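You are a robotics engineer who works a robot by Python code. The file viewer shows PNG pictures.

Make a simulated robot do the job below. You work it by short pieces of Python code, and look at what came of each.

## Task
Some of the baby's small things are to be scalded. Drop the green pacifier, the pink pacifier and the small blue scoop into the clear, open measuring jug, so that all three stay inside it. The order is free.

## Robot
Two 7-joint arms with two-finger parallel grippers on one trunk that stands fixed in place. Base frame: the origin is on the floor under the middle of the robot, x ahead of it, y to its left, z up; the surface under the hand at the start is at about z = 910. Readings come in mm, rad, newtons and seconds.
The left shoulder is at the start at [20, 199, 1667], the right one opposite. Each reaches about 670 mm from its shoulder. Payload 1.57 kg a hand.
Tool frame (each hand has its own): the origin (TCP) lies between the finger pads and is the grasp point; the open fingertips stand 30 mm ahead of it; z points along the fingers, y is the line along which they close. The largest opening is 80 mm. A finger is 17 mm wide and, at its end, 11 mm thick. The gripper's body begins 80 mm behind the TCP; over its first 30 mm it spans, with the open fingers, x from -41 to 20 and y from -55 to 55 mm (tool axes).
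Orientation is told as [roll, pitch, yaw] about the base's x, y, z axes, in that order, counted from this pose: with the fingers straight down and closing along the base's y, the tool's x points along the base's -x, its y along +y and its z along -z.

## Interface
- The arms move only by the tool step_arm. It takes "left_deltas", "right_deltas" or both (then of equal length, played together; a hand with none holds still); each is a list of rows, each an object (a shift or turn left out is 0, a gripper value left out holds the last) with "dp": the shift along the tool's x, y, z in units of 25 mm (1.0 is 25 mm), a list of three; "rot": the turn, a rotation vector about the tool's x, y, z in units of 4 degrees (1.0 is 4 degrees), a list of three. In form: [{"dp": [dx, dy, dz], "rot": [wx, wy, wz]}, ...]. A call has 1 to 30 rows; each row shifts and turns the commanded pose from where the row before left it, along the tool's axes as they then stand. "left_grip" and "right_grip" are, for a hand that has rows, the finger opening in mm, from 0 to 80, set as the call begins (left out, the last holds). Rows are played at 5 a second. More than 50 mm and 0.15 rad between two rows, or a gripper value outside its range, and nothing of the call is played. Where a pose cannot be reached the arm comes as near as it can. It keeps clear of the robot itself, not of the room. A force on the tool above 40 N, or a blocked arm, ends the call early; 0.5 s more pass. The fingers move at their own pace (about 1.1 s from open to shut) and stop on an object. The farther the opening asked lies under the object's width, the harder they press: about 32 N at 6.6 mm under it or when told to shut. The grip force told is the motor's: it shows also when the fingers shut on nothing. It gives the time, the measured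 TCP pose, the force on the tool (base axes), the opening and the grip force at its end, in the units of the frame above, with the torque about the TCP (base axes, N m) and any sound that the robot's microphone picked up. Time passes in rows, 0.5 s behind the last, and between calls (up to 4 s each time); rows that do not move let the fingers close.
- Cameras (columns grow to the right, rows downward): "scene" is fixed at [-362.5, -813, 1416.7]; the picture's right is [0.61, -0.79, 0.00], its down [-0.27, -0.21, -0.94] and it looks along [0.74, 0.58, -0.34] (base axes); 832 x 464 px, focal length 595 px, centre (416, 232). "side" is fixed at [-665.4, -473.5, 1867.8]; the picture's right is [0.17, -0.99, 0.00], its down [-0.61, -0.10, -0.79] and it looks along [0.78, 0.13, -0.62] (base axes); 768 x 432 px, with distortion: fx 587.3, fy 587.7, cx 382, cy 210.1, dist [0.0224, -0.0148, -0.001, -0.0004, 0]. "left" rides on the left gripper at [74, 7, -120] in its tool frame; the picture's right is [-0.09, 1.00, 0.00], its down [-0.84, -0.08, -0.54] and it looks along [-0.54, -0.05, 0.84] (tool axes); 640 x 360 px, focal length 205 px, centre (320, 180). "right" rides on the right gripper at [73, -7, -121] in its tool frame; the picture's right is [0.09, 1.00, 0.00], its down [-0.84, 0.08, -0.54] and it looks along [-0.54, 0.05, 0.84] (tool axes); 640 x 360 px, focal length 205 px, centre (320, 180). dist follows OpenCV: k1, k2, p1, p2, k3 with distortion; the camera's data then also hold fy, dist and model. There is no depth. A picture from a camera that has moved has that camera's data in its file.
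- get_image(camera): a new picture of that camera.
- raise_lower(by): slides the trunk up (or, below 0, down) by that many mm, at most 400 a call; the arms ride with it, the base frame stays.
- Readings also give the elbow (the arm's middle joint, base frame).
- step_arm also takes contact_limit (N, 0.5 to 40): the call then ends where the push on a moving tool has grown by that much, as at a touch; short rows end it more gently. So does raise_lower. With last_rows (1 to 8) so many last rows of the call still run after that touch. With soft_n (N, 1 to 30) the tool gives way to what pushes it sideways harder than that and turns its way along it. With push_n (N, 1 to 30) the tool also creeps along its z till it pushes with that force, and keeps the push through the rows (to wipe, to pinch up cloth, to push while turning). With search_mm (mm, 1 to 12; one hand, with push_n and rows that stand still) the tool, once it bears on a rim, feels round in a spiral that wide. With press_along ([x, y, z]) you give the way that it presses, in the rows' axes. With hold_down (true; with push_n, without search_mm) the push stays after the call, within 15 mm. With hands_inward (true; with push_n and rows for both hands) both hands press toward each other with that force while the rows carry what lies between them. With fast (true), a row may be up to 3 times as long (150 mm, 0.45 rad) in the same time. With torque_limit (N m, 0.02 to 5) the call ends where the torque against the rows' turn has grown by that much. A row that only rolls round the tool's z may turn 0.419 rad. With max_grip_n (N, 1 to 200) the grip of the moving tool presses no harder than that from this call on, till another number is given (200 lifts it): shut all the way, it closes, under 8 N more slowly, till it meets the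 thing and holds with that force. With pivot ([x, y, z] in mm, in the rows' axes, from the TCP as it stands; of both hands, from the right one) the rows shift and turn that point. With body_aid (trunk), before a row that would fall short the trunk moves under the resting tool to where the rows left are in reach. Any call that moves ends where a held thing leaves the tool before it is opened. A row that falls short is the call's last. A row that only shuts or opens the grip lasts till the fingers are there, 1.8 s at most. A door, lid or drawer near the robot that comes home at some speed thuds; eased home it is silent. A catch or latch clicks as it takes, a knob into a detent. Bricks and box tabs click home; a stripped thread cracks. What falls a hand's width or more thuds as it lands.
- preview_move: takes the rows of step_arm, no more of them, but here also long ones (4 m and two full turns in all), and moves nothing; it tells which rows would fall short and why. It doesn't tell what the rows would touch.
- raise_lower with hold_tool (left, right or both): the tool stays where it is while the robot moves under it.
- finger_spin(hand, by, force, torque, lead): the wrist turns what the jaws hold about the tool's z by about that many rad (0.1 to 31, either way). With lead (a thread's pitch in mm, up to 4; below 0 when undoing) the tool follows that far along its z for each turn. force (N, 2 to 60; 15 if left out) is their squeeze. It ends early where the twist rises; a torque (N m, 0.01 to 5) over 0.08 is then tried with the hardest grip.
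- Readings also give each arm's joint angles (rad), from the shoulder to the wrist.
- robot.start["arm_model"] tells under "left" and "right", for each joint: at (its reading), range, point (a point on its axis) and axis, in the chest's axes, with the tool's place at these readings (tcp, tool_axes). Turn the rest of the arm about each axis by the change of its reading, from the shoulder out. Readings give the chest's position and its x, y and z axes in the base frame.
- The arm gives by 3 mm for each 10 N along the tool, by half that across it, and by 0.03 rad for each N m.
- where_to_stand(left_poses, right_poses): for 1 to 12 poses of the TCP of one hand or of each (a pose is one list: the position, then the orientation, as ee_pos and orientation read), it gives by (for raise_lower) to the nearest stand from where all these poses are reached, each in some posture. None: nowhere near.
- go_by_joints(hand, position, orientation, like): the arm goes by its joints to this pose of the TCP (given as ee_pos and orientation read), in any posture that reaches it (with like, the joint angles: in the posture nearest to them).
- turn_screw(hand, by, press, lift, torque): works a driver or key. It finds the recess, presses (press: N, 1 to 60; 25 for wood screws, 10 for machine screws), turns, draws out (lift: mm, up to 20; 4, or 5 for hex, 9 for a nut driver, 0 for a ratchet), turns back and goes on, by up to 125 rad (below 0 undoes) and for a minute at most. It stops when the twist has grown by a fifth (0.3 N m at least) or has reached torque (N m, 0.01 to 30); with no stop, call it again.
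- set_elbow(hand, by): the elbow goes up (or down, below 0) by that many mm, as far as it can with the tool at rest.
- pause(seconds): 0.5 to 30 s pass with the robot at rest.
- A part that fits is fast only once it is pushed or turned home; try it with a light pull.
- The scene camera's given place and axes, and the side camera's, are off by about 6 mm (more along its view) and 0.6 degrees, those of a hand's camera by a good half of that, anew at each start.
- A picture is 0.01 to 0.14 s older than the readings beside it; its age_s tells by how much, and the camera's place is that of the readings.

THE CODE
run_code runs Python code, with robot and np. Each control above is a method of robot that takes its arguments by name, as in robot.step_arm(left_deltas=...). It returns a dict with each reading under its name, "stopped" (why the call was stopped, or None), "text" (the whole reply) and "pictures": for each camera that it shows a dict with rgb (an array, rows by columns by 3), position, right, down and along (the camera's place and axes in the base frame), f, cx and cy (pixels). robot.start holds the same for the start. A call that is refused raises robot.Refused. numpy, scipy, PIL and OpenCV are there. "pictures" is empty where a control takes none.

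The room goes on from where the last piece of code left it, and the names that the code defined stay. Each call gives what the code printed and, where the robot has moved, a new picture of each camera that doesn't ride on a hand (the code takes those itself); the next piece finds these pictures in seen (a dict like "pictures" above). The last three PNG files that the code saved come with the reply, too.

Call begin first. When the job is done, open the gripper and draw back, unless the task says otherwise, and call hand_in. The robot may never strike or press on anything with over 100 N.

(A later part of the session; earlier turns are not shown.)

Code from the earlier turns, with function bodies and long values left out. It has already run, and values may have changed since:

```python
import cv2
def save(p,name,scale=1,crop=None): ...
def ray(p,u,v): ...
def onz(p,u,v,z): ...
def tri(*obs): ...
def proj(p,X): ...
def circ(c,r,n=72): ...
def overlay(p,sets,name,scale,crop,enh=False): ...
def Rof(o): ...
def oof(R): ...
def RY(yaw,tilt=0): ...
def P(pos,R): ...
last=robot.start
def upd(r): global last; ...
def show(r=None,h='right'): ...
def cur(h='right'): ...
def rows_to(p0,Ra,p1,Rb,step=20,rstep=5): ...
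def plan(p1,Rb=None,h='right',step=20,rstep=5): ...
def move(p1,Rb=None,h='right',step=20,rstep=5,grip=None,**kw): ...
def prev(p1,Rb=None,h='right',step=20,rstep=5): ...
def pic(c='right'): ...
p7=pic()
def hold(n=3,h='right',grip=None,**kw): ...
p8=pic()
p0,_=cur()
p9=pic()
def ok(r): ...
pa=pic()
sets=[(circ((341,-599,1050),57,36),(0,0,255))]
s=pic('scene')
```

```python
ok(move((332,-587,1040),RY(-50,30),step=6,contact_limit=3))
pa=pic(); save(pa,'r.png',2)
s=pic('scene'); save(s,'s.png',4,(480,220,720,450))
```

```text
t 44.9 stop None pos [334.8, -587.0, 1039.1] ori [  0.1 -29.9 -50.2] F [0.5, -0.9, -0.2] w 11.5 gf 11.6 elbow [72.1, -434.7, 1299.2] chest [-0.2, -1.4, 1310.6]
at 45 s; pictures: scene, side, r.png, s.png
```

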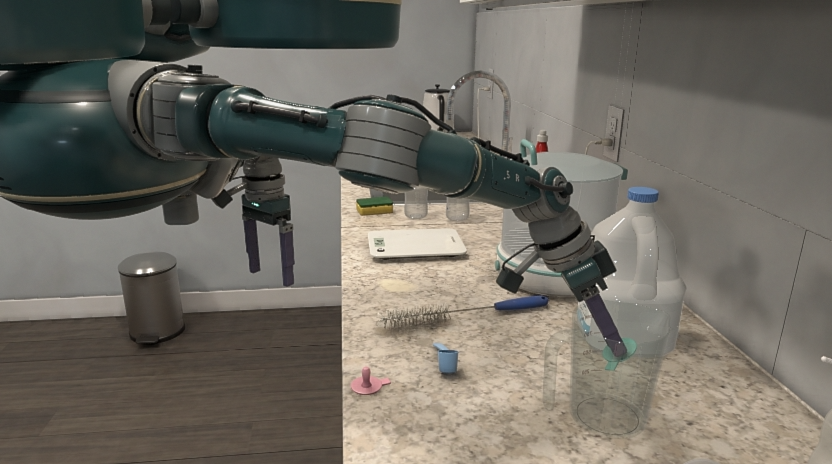

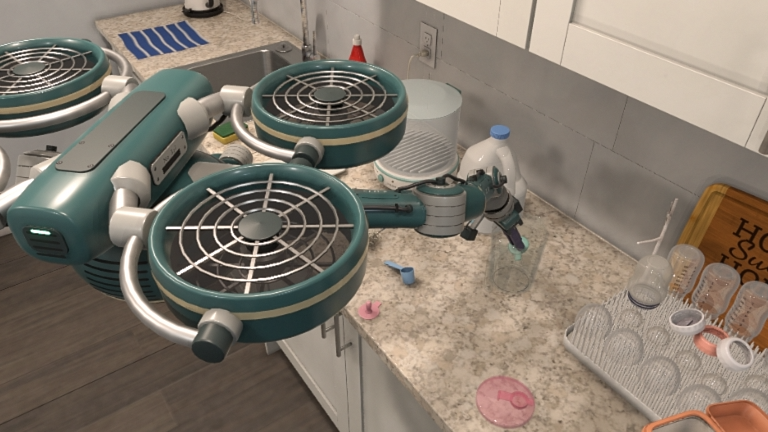

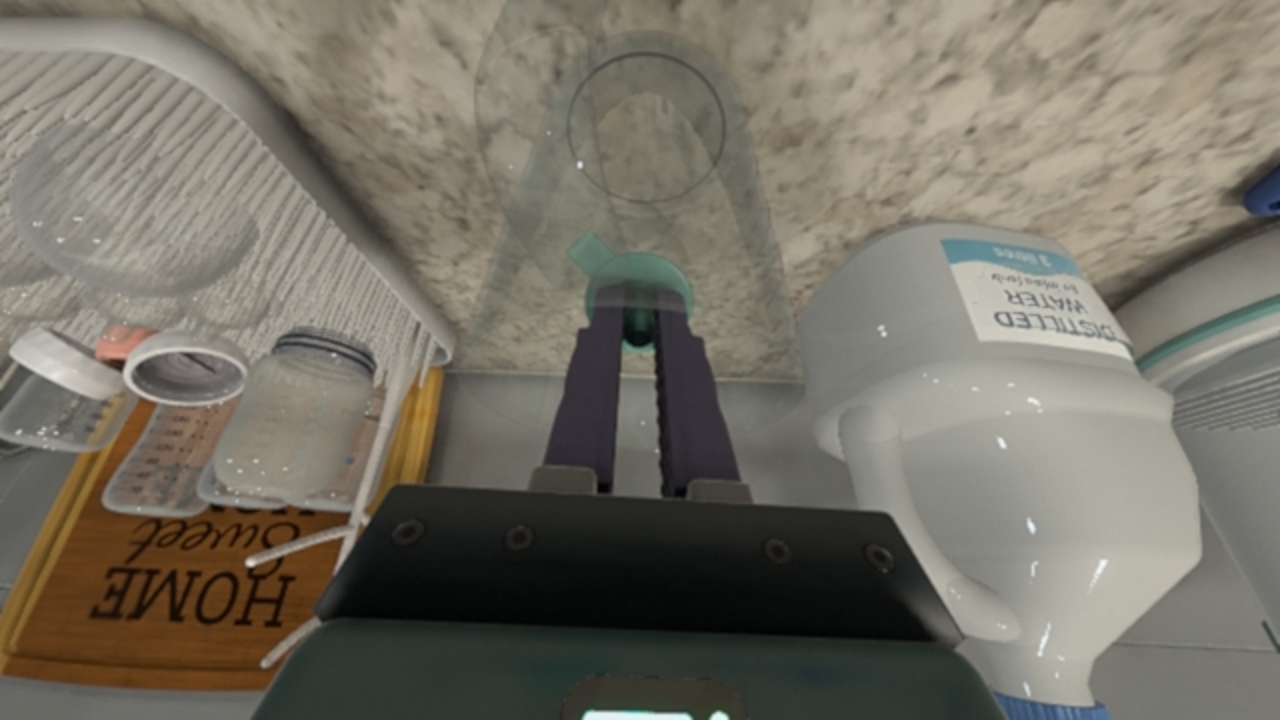

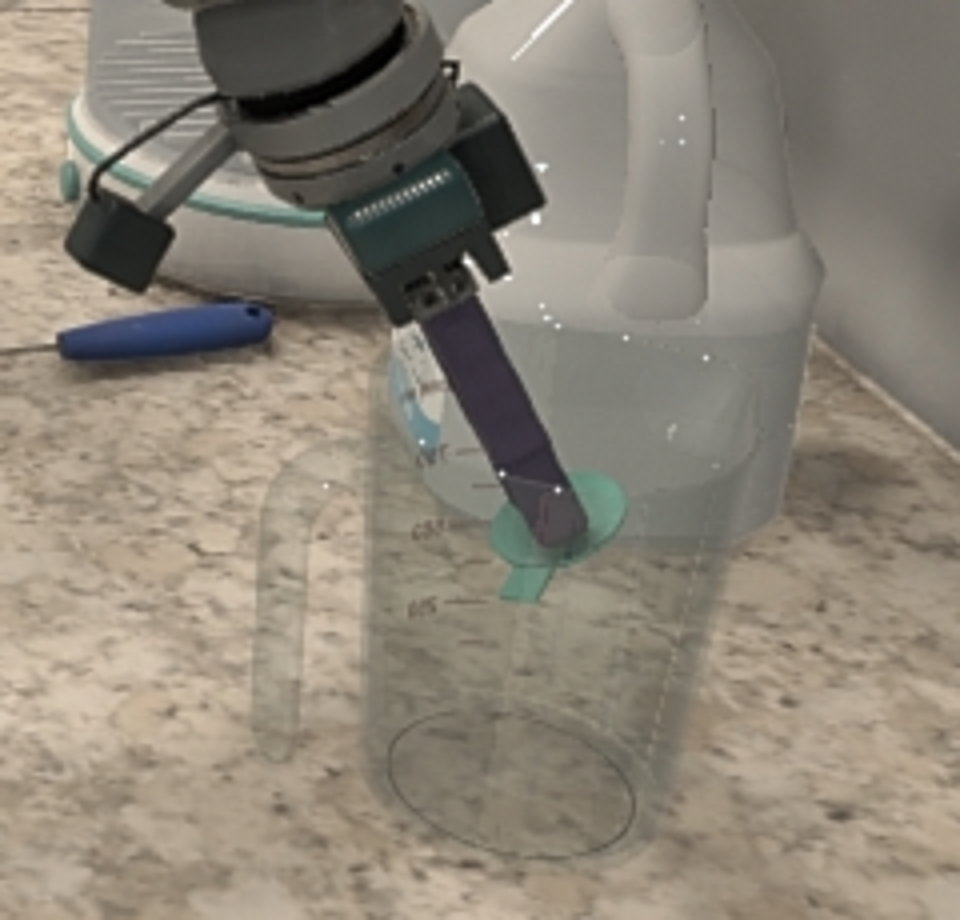

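```python
r=hold(5,grip=26); print(r['text'])
s=pic('scene'); save(s,'s.png',4,(480,220,720,450))
ok(move((330,-586,1120),RY(-50,30),step=10))
pa=pic(); save(pa,'r.png',2)
```

```text
t 46.4 stop None pos [334.5, -587.2, 1039.1] ori [ -0.1 -29.9 -50.1] F [0.2, 0.4, 0.1] w 26.2 gf 0.0 elbow [72.1, -434.7, 1299.2] chest [-0.2, -1.4, 1310.6]
time_s: 46.4
left_ee_pos: [241.0, -22.4, 1018.4]
left_orientation: [0.0, 0.0, -0.001]
left_contact_force: [-0.4, 0.3, -0.3]
left_mean force: [-0.15, -0.01, 0.19]
left_torque: [0.01, 0.01, -0.04]
left_gripper_width: 80.2
left_gripper_force: 0.1
left_joint angles: [0.887, 0.065, -1.258, 1.829, 0.93, -1.93, 1.531]
left_elbow: [211.5, 186.5, 1162.8]
right_ee_pos: [334.5, -587.2, 1039.1]
right_orientation: [-0.002, -0.521, -0.875]
right_contact_force: [0.2, 0.4, 0.1]
right_mean force: [-0.01, -0.27, -0.1]
right_torque: [0.0, -0.02, 0.03]
right_gripper_width: 26.2
right_gripper_force: 0.0
right_joint angles: [1.468, 1.457, -1.855, 1.246, 1.265, -0.819, 0.876]
right_elbow: [72.1, -434.7, 1299.2]
right joints allow a turn about the tool's z of: [2.094, -3.84]
trunk travel left (down, up): [-684.0, 556.0]
chest position: [-0.2, -1.4, 1310.6]
chest axes: [[1.0, 0.0, 0.0], [0.0, 1.0, 0.0], [0.0, 0.0, 1.0]]
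stops so far: 1
t 48.6 stop None pos [329.3, -586.2, 1118.7] ori [ -0.1 -29.9 -50.1] F [-0.6, 0.5, 1.2] w 26.2 gf 0.1 elbow [50.5, -435.9, 1312.0] chest [-0.2, -1.4, 1310.6]
at 49 s; pictures: scene, side, s.png, r.png
```

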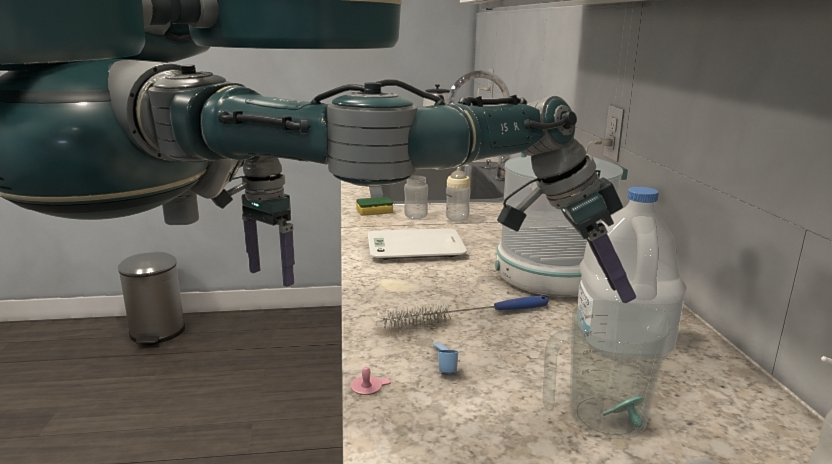

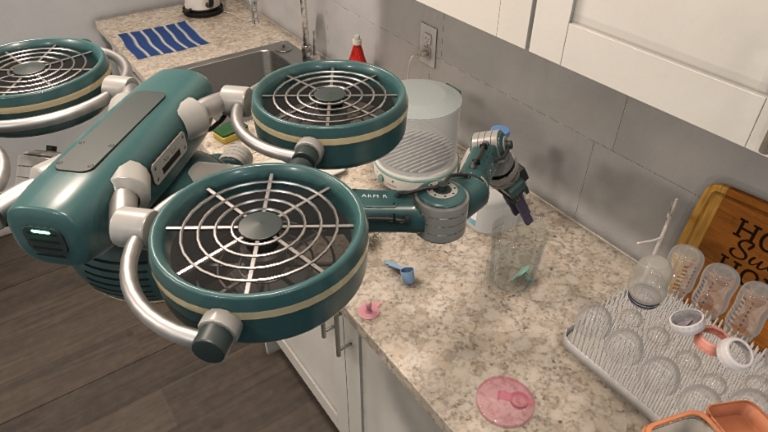

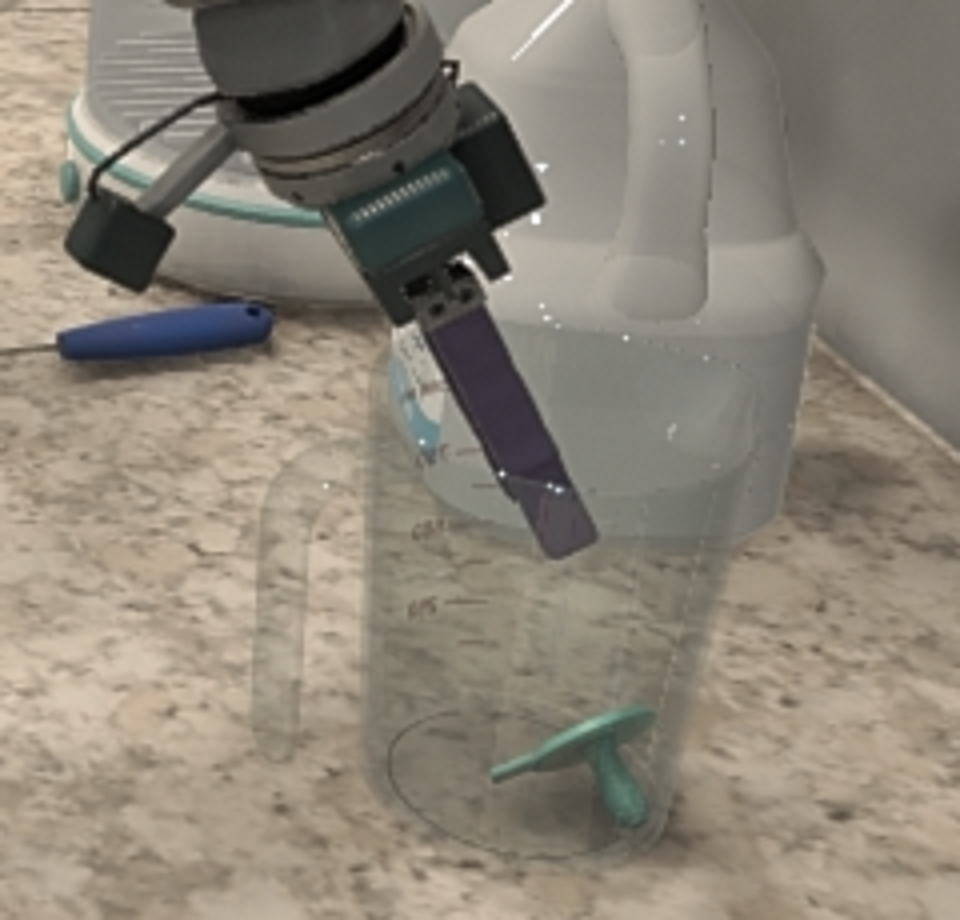

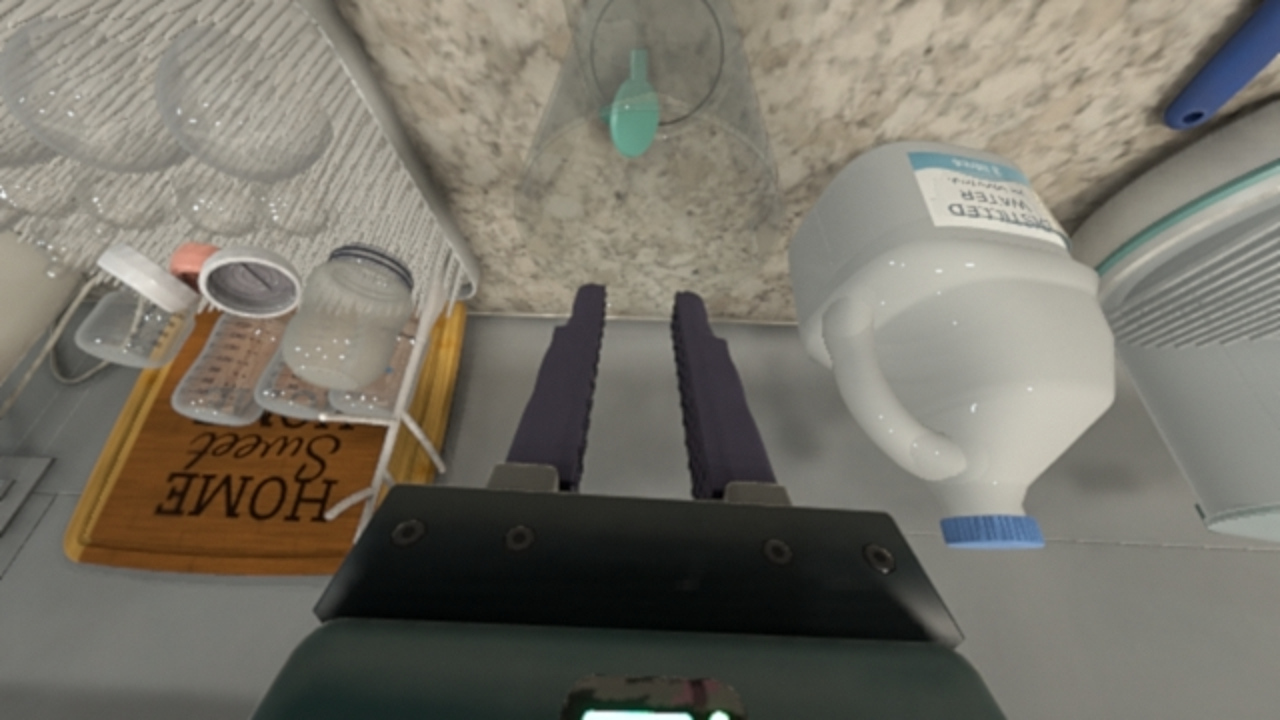

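```python
ok(move((275,-500,1110),RY(-50,30),step=12,rstep=3))
ok(move((215,-400,1010),RY(-45,0),step=10,rstep=2.5,grip=40)); print(last['right_joint angles'])
p0,Ra=cur()
rows=rows_to(p0,Ra,(184.5,-297,980),RY(-45),10)+rows_to(np.array((184.5,-297,980.)),RY(-45),(184.5,-297,945),RY(-45),10)
print(robot.preview_move(right_deltas=rows)['text'])
```

```text
t 50.9 stop None pos [272.8, -499.4, 1111.1] ori [ -0.1 -30.1 -49.7] F [-0.7, -0.8, -0.1] w 26.2 gf 0.0 elbow [-14.8, -434.9, 1297.4] chest [-0.3, 0.7, 1303.3]
t 54.5 stop None pos [214.7, -400.9, 1010.7] ori [ -0.2  -0.1 -45.3] F [-0.5, -0.7, 0.0] w 40.5 gf 0.1 elbow [12.0, -439.9, 1304.9] chest [0.5, 0.7, 1310.5]
[1.454, 1.7, -1.852, 1.993, 1.41, -1.204, 1.11]
every row is in reach
at 55 s; pictures: scene, side
```

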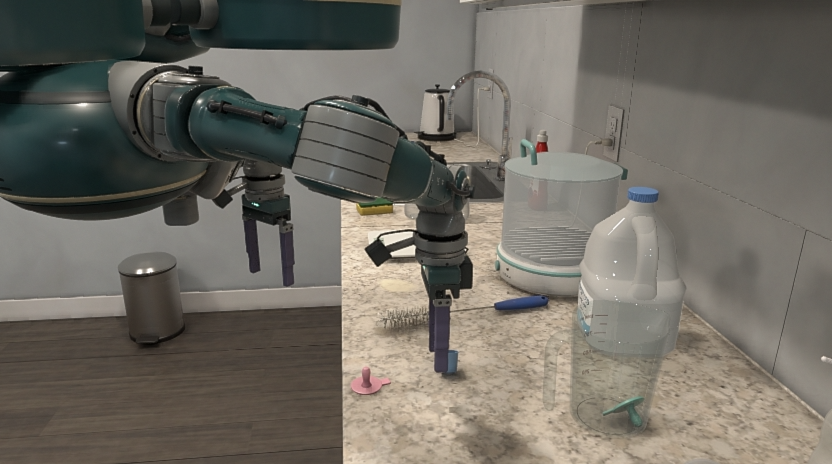

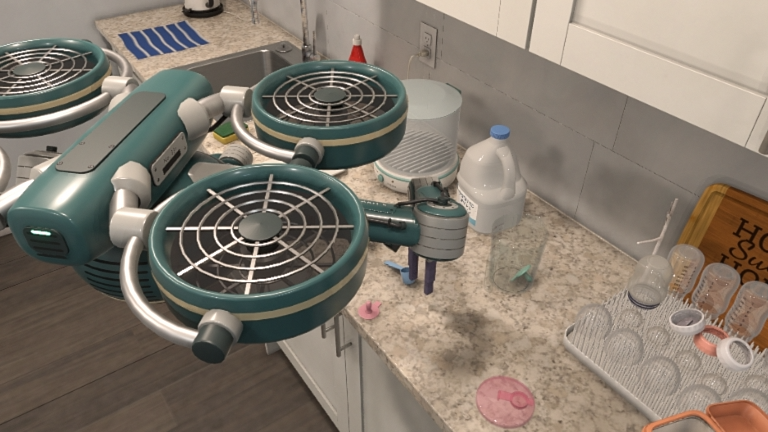

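```python
pb0=pic()
ok(move((184.5,-297,985),RY(-45,0),step=8)); print(last['right_joint angles'])
pb=pic(); save(pb,'r.png',6,(250,80,390,190))
s=pic('scene'); save(s,'s.png',6,(320,310,420,420))
def blob(p,lo,hi,box=None,smin=60):
    hsv=cv2.cvtColor(p['rgb'],cv2.COLOR_RGB2HSV)
    m=((hsv[...,0]>=lo)&(hsv[...,0]<=hi)&(hsv[...,1]>smin)).astype(np.uint8)
    return m
```

```text
t 57.7 stop None pos [186.0, -296.3, 985.4] ori [  0.2   0.2 -44.7] F [0.3, -0.8, -0.3] w 40.5 gf 0.0 elbow [42.7, -437.9, 1292.0] chest [0.5, 0.7, 1310.5]
[1.318, 1.559, -1.925, 2.361, 1.112, -1.154, 1.681]
at 58 s; pictures: scene, side, r.png, s.png
```

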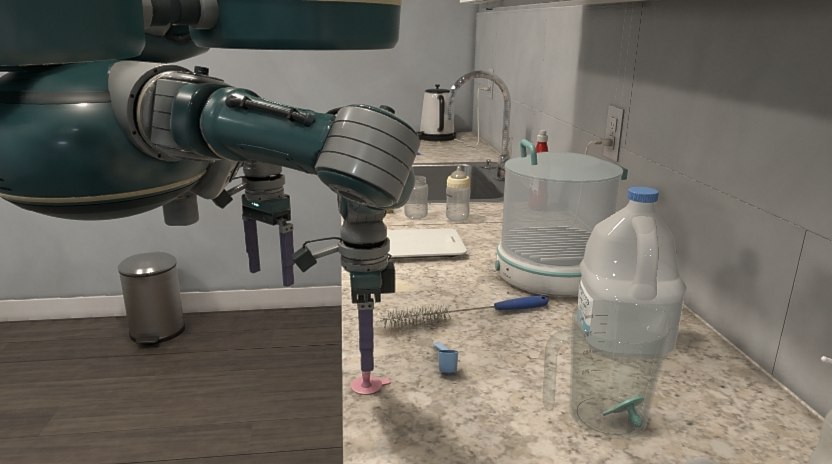

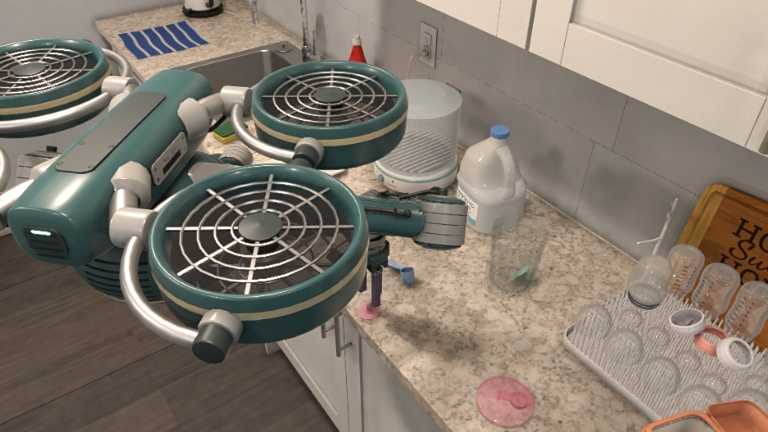

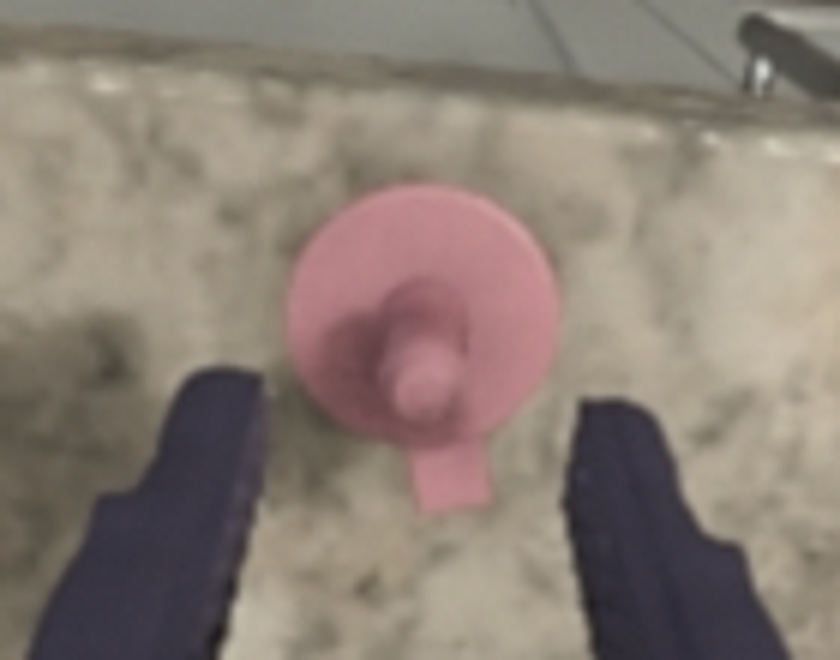

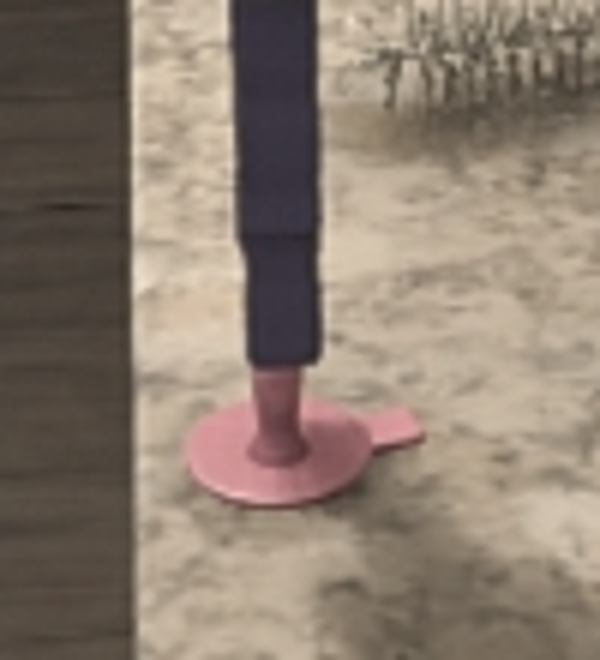

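```python
g=onz(p7,250+423/6,80+402/6,908); k=onz(pb,250+424/6,80+314/6,908); print(g,k)
tgt=k[:2]+(np.array([182.8,-424.0])-g[:2]); print(tgt)
ok(move((tgt[0],tgt[1],946),RY(-45,0),step=4,contact_limit=3))
pb=pic(); save(pb,'r.png',6,(250,80,390,190))
s=pic('scene'); save(s,'s.png',6,(320,310,420,420))
```

```text
[ 180.67312354 -422.29120118  908.        ] [ 183.70247528 -291.73900454  908.        ]
[ 185.82935174 -293.44780336]
t 60.3 stop None pos [185.3, -293.1, 947.0] ori [  0.3  -0.4 -45.1] F [-0.5, 0.2, -0.2] w 40.5 gf 0.0 elbow [65.0, -434.5, 1282.8] chest [0.5, 0.7, 1310.5]
at 60 s; pictures: scene, side, r.png, s.png
```

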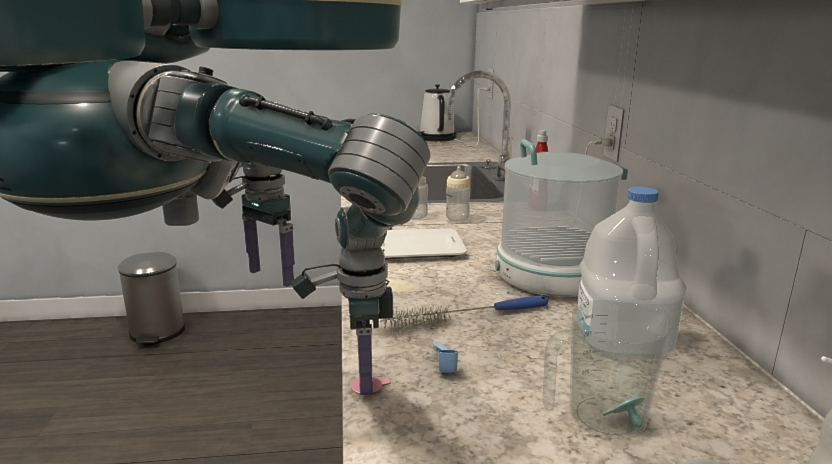

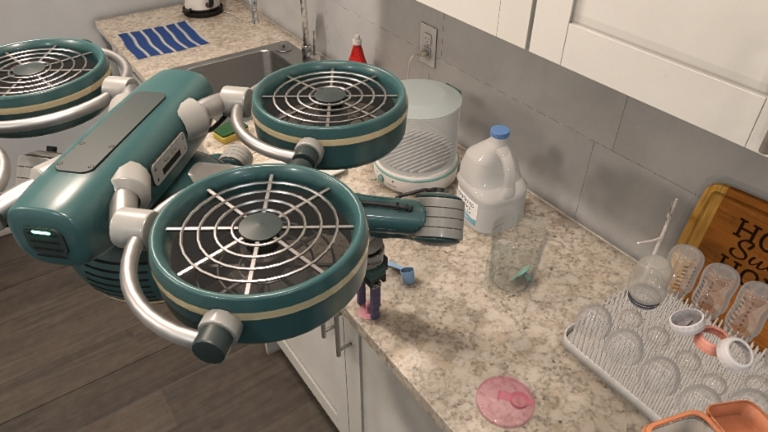

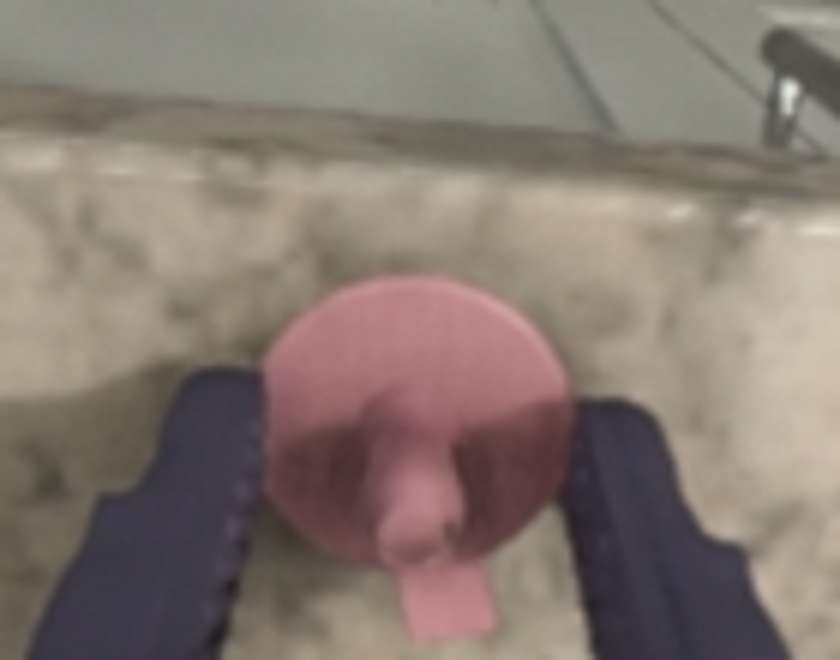

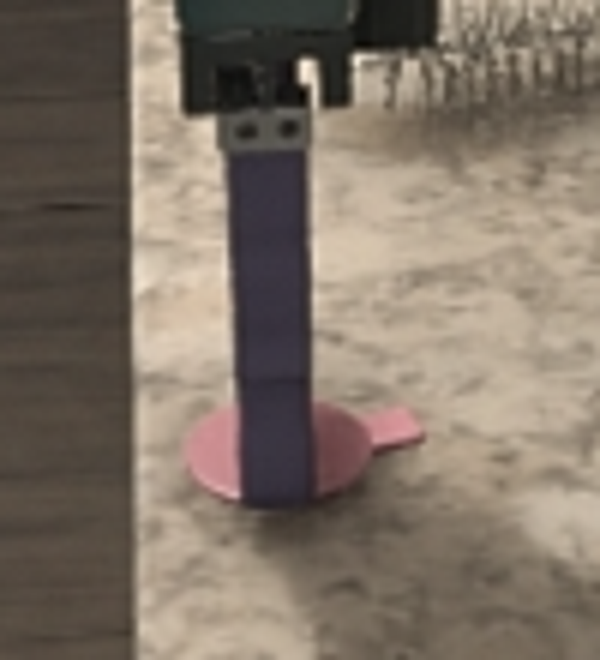

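```python
hold(8,grip=0,max_grip_n=12)
p0,_=cur()
ok(move(p0+[0,0,35],step=8))
pb=pic(); save(pb,'r.png',6,(250,80,390,190))
s=pic('scene'); save(s,'s.png',6,(320,310,420,420))
```

```text
t 64.2 stop None pos [185.6, -293.2, 947.0] ori [  0.1  -0.5 -45.2] F [-0.5, 0.7, 2.7] w 11.2 gf 11.2 elbow [63.4, -433.3, 1280.7] chest [0.5, 0.6, 1310.5]
t 65.6 stop None pos [186.1, -292.5, 980.8] ori [  0.2  -0.5 -45.2] F [-0.2, 0.6, -0.3] w 11.2 gf 11.3 elbow [52.7, -440.1, 1293.7] chest [0.5, 0.7, 1310.5]
at 66 s; pictures: scene, side, r.png, s.png
```

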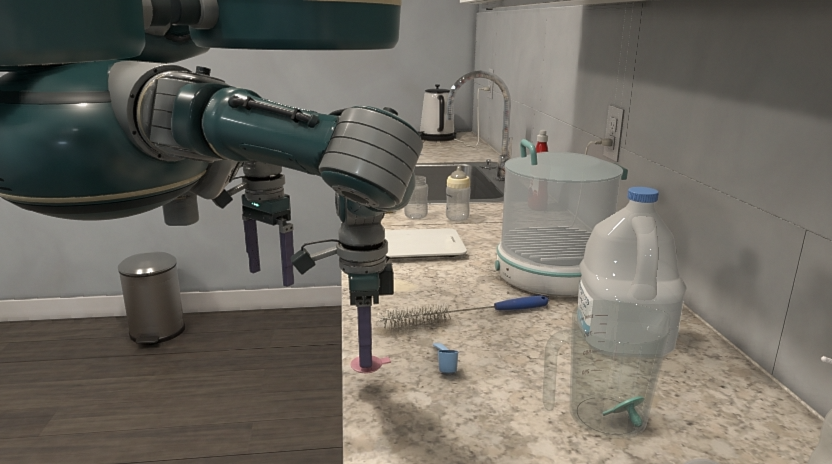

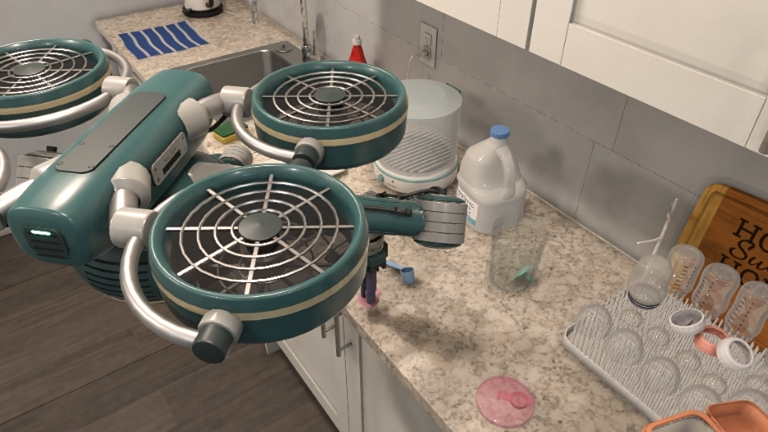

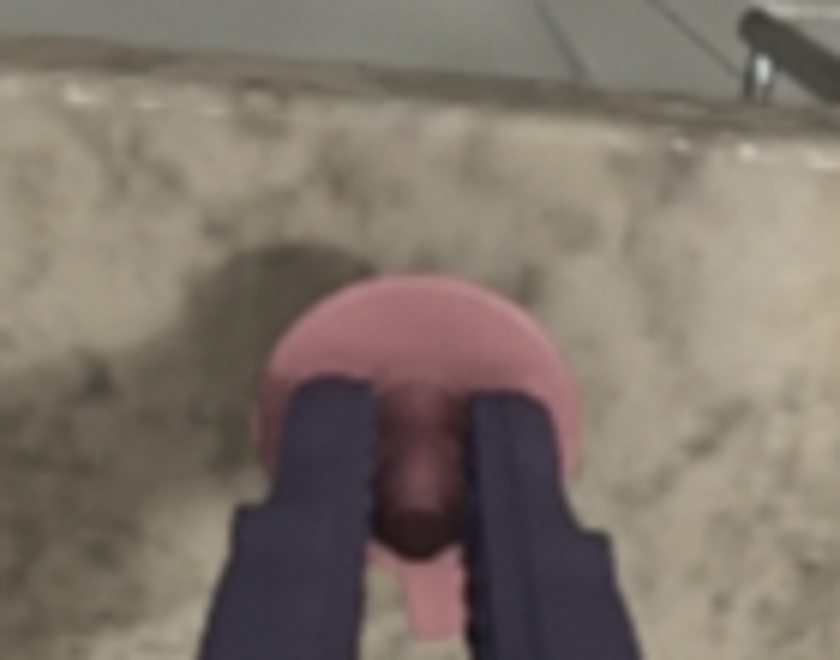

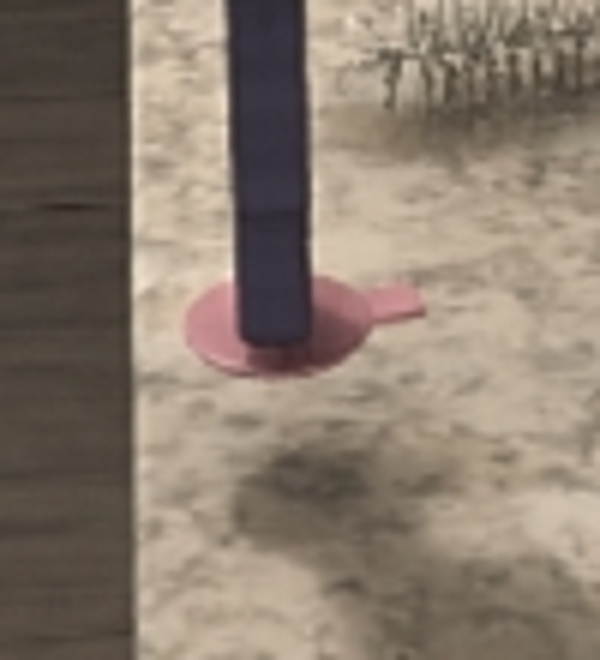

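```python
ok(move((200,-425,1000),RY(-45,0),step=10))
ok(move((275,-500,1122),RY(-50,30),step=10,rstep=2))
ok(move((329,-584,1122),RY(-50,30),step=10,rstep=2))
pa=pic()
overlay(pa,sets,'r.png',4,(200,0,440,220))
s=pic('scene'); save(s,'s.png',4,(520,230,720,450))
```

```text
t 68.9 stop None pos [200.6, -426.1, 999.6] ori [ -0.3   0.4 -45.2] F [1.0, -0.7, -0.7] w 11.2 gf 11.4 elbow [3.3, -439.7, 1305.5] chest [2.1, -0.2, 1305.0]
t 72.7 stop None pos [275.0, -501.0, 1122.9] ori [  0.1 -30.3 -50. ] F [0.0, -0.1, -0.4] w 11.2 gf 10.9 elbow [-14.6, -435.9, 1314.3] chest [2.1, -0.2, 1305.0]
t 75.1 stop None pos [328.0, -582.5, 1121.6] ori [  0.1 -29.9 -49.9] F [-0.2, -0.4, -0.2] w 11.2 gf 11.2 elbow [45.9, -435.4, 1306.2] chest [2.1, -0.2, 1305.0]
at 75 s; pictures: scene, side, r.png, s.png
```

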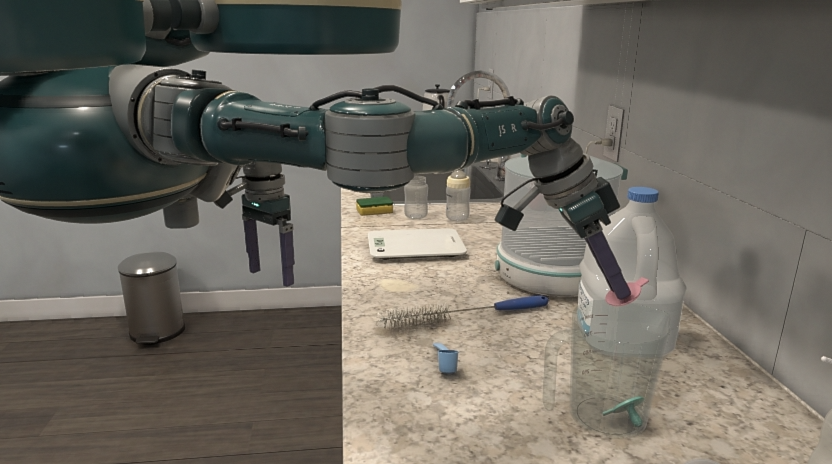

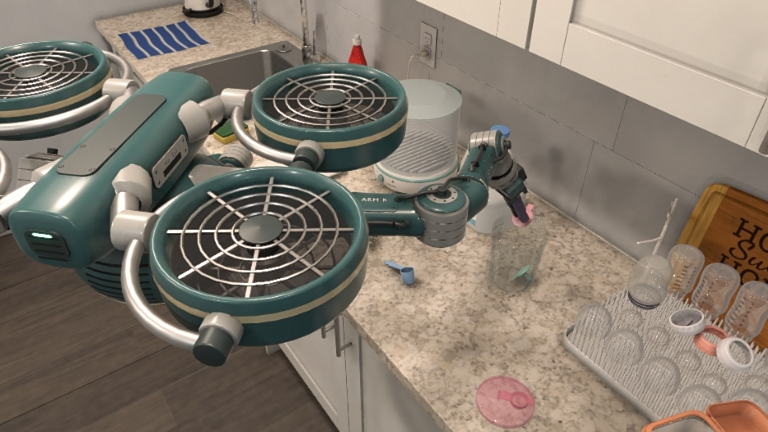

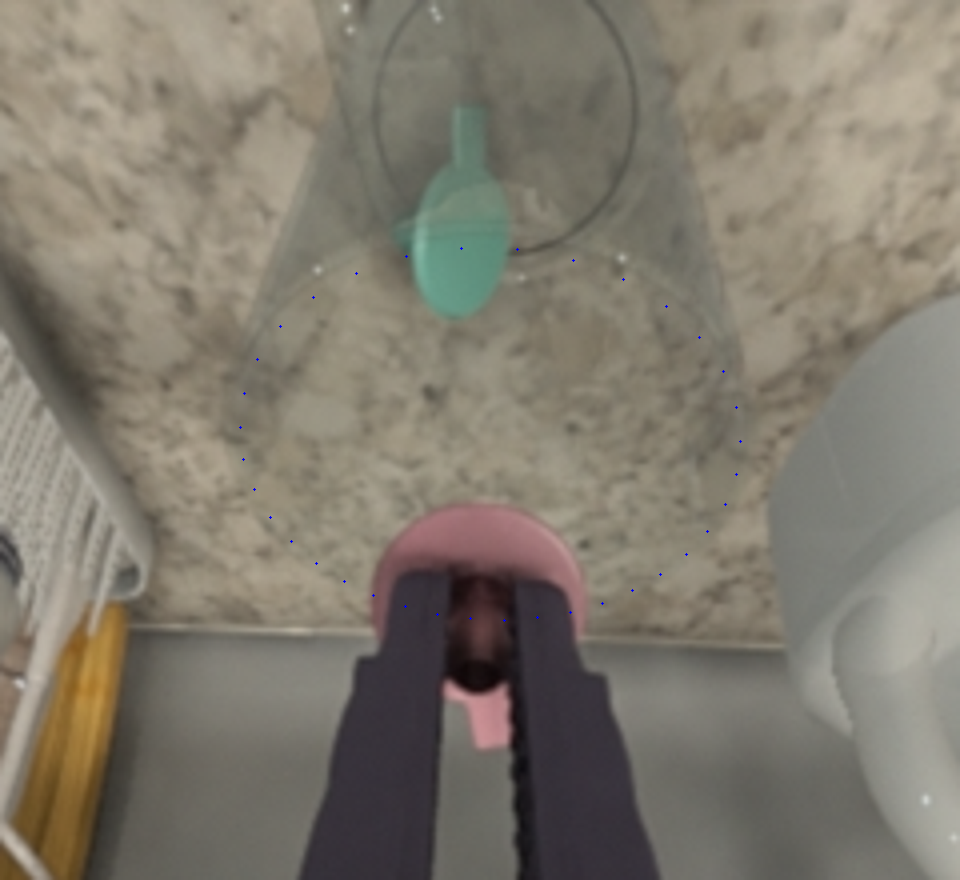

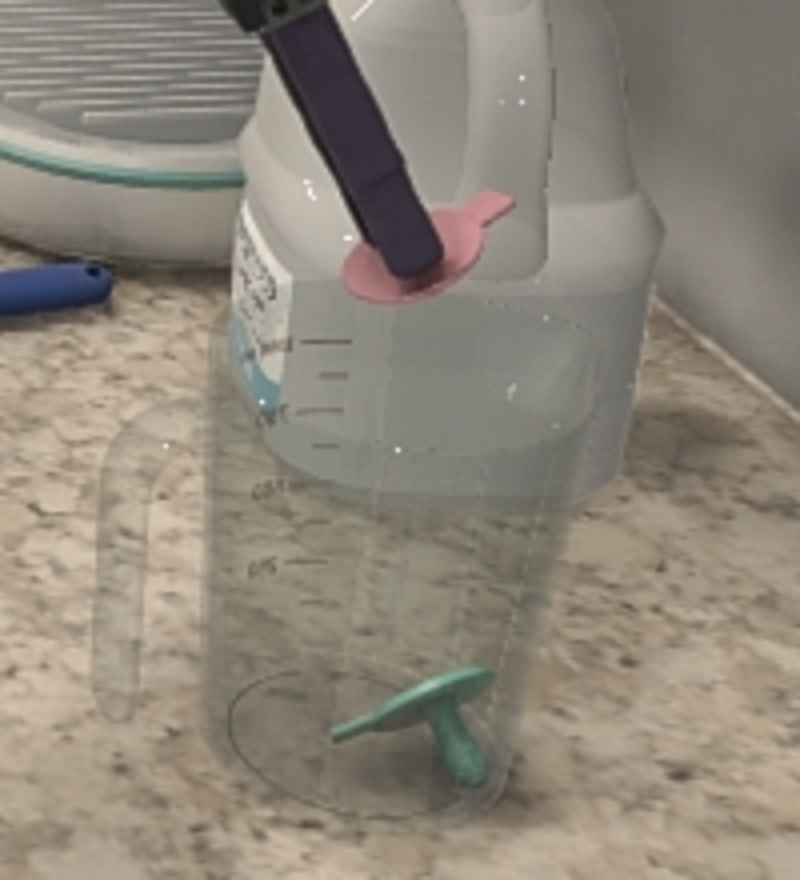

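```python
ok(move((332,-586,1040),RY(-50,30),step=6,contact_limit=3))
s=pic('scene'); save(s,'s0.png',4,(480,220,720,450))
assert np.linalg.norm(cur()[0]-[332,-586,1040])<6
r=hold(5,grip=26)
ok(move((330,-586,1120),RY(-50,30),step=10))
s=pic('scene'); save(s,'s.png',4,(480,220,720,450))
pa=pic(); save(pa,'r.png',2)
```

```text
t 78.7 stop None pos [332.8, -585.0, 1040.9] ori [  0.2 -30.  -49.9] F [-1.0, -0.2, 0.6] w 11.2 gf 11.3 elbow [65.0, -432.1, 1290.0] chest [2.1, -0.2, 1305.0]
t 80.3 stop None pos [332.9, -584.8, 1041.0] ori [  0.2 -30.  -49.9] F [0.5, -0.4, 0.0] w 26.5 gf 0.2 elbow [65.0, -432.1, 1290.0] chest [2.1, -0.2, 1305.0]
t 82.3 stop None pos [328.4, -586.6, 1118.4] ori [  0.2 -30.  -49.9] F [0.4, 0.5, -1.0] w 26.5 gf 0.0 elbow [48.9, -437.2, 1304.3] chest [2.1, -0.2, 1305.0]
at 82 s; pictures: scene, side, s0.png, s.png, r.png
```

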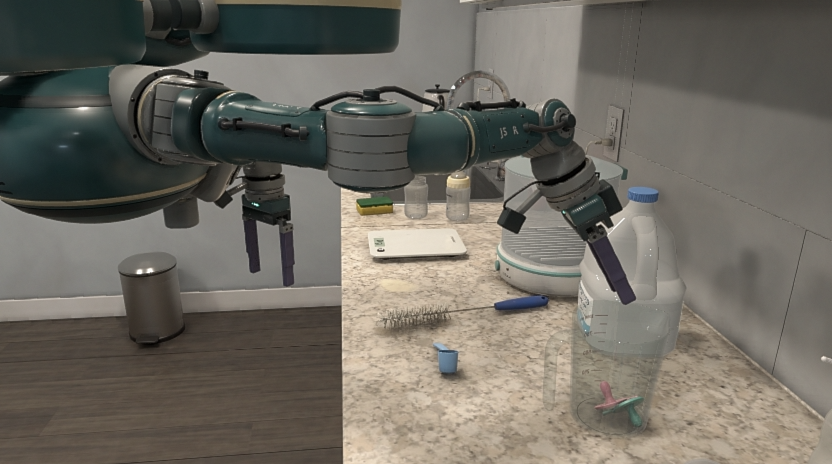

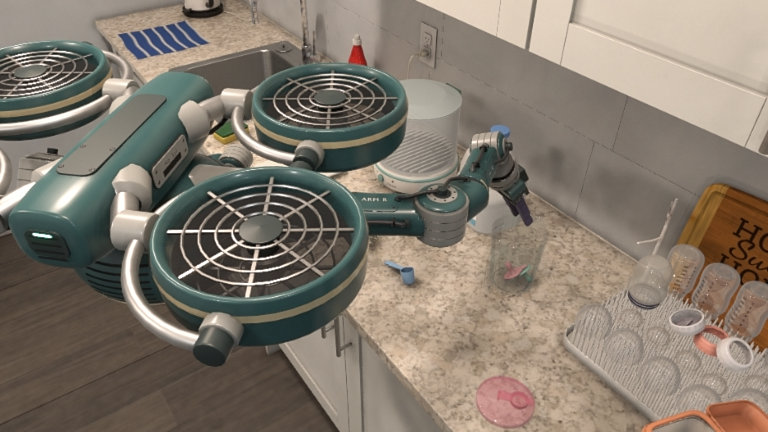

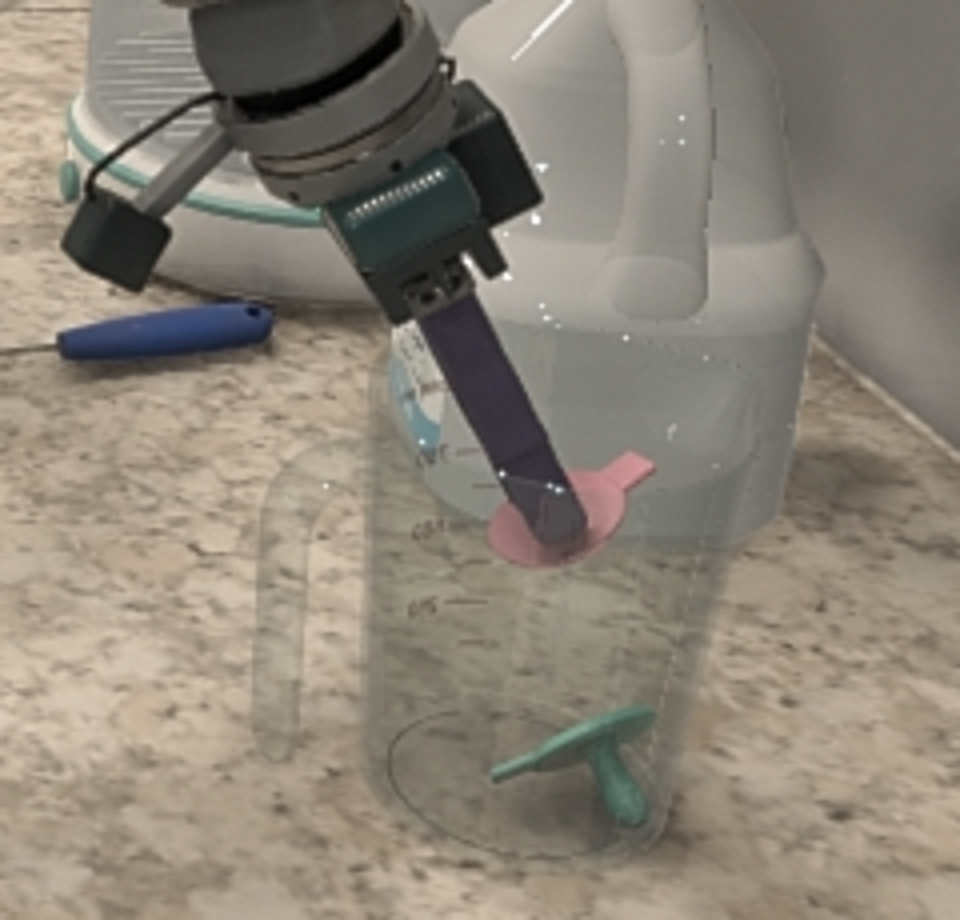

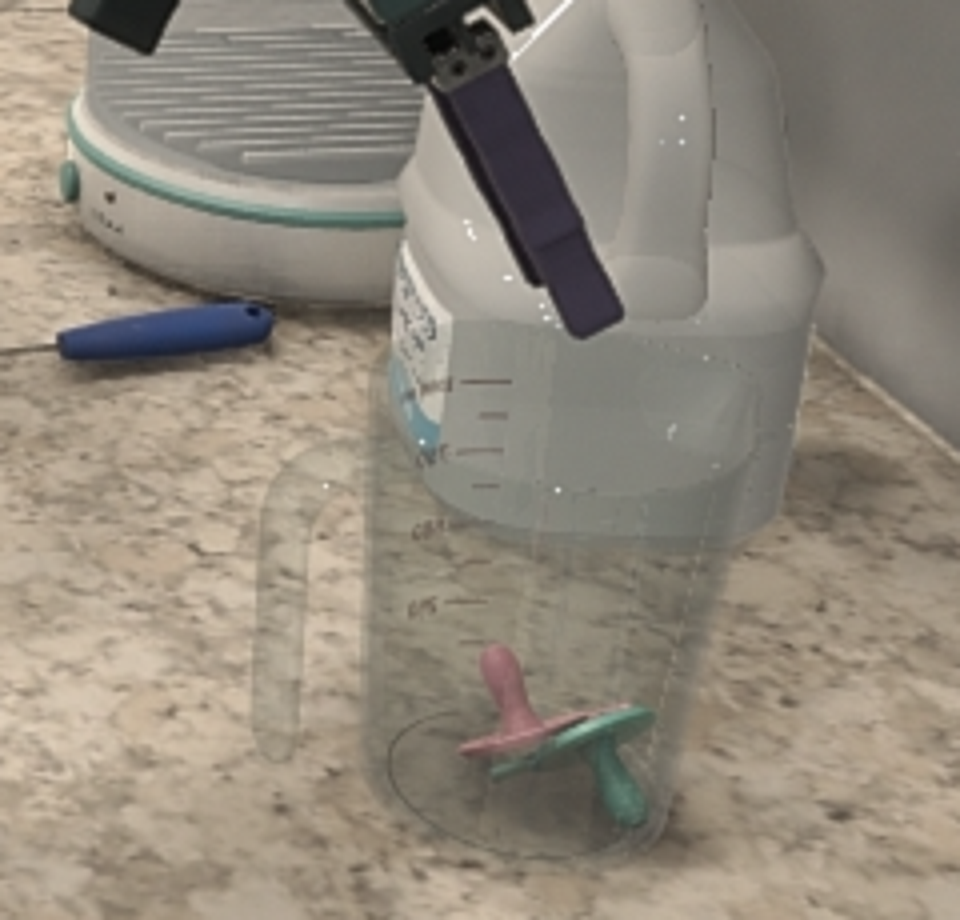

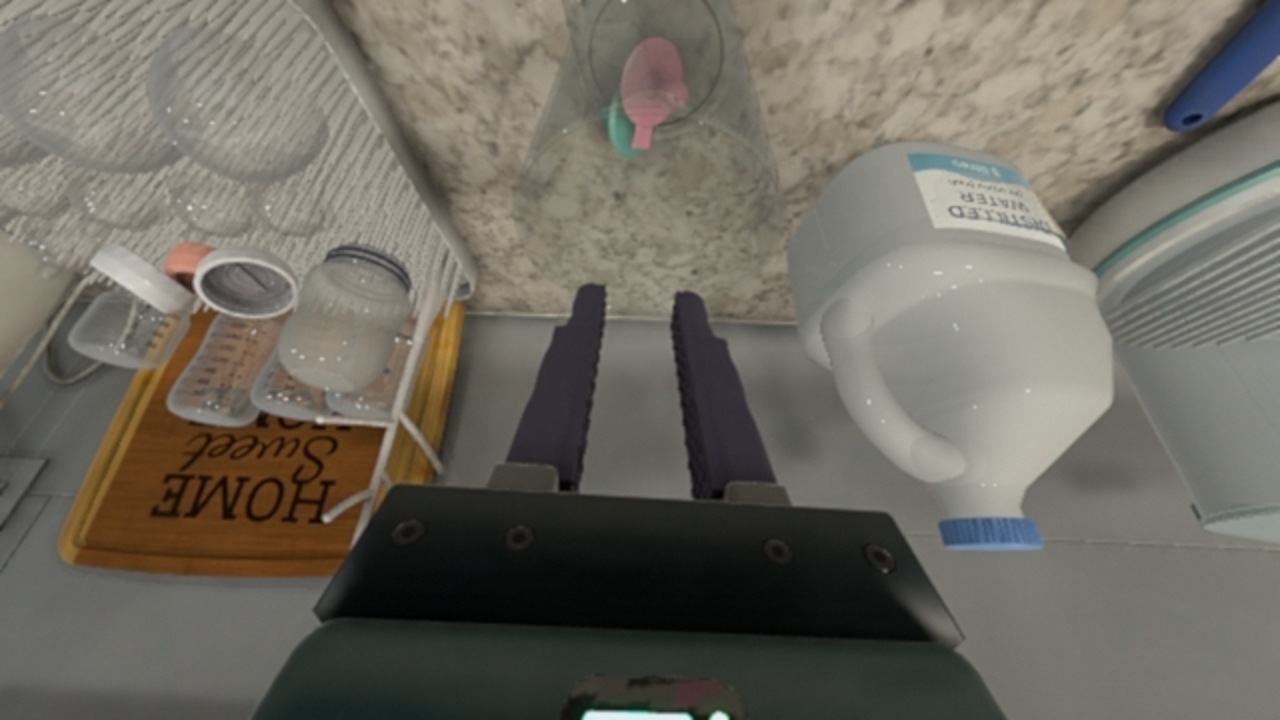

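```python
ok(move((275,-500,1110),RY(-50,30),step=12,rstep=3))
ok(move((270,-400,1010),RY(-60,0),step=10,rstep=2.5,grip=46)); print(last['right_joint angles'])
pc0=pic(); save(pc0,'r.png',2)
prev((288,-375,995),RY(-131,-10),rstep=4)
```

```text
t 84.5 stop None pos [276.3, -498.8, 1110.2] ori [ -0.6 -30.1 -50.2] F [-0.5, -1.0, 0.1] w 26.5 gf 0.1 elbow [-8.6, -437.6, 1319.4] chest [2.1, -0.2, 1305.0]
t 87.9 stop None pos [270.4, -400.3, 1009.1] ori [  0.5   0.1 -59.6] F [1.0, 0.4, -0.6] w 46.4 gf 0.0 elbow [63.2, -436.5, 1288.6] chest [2.1, -0.2, 1305.0]
[1.141, 1.497, -1.47, 1.768, 1.477, -1.248, 1.323]
every row is in reach
at 88 s; pictures: scene, side, r.png
```

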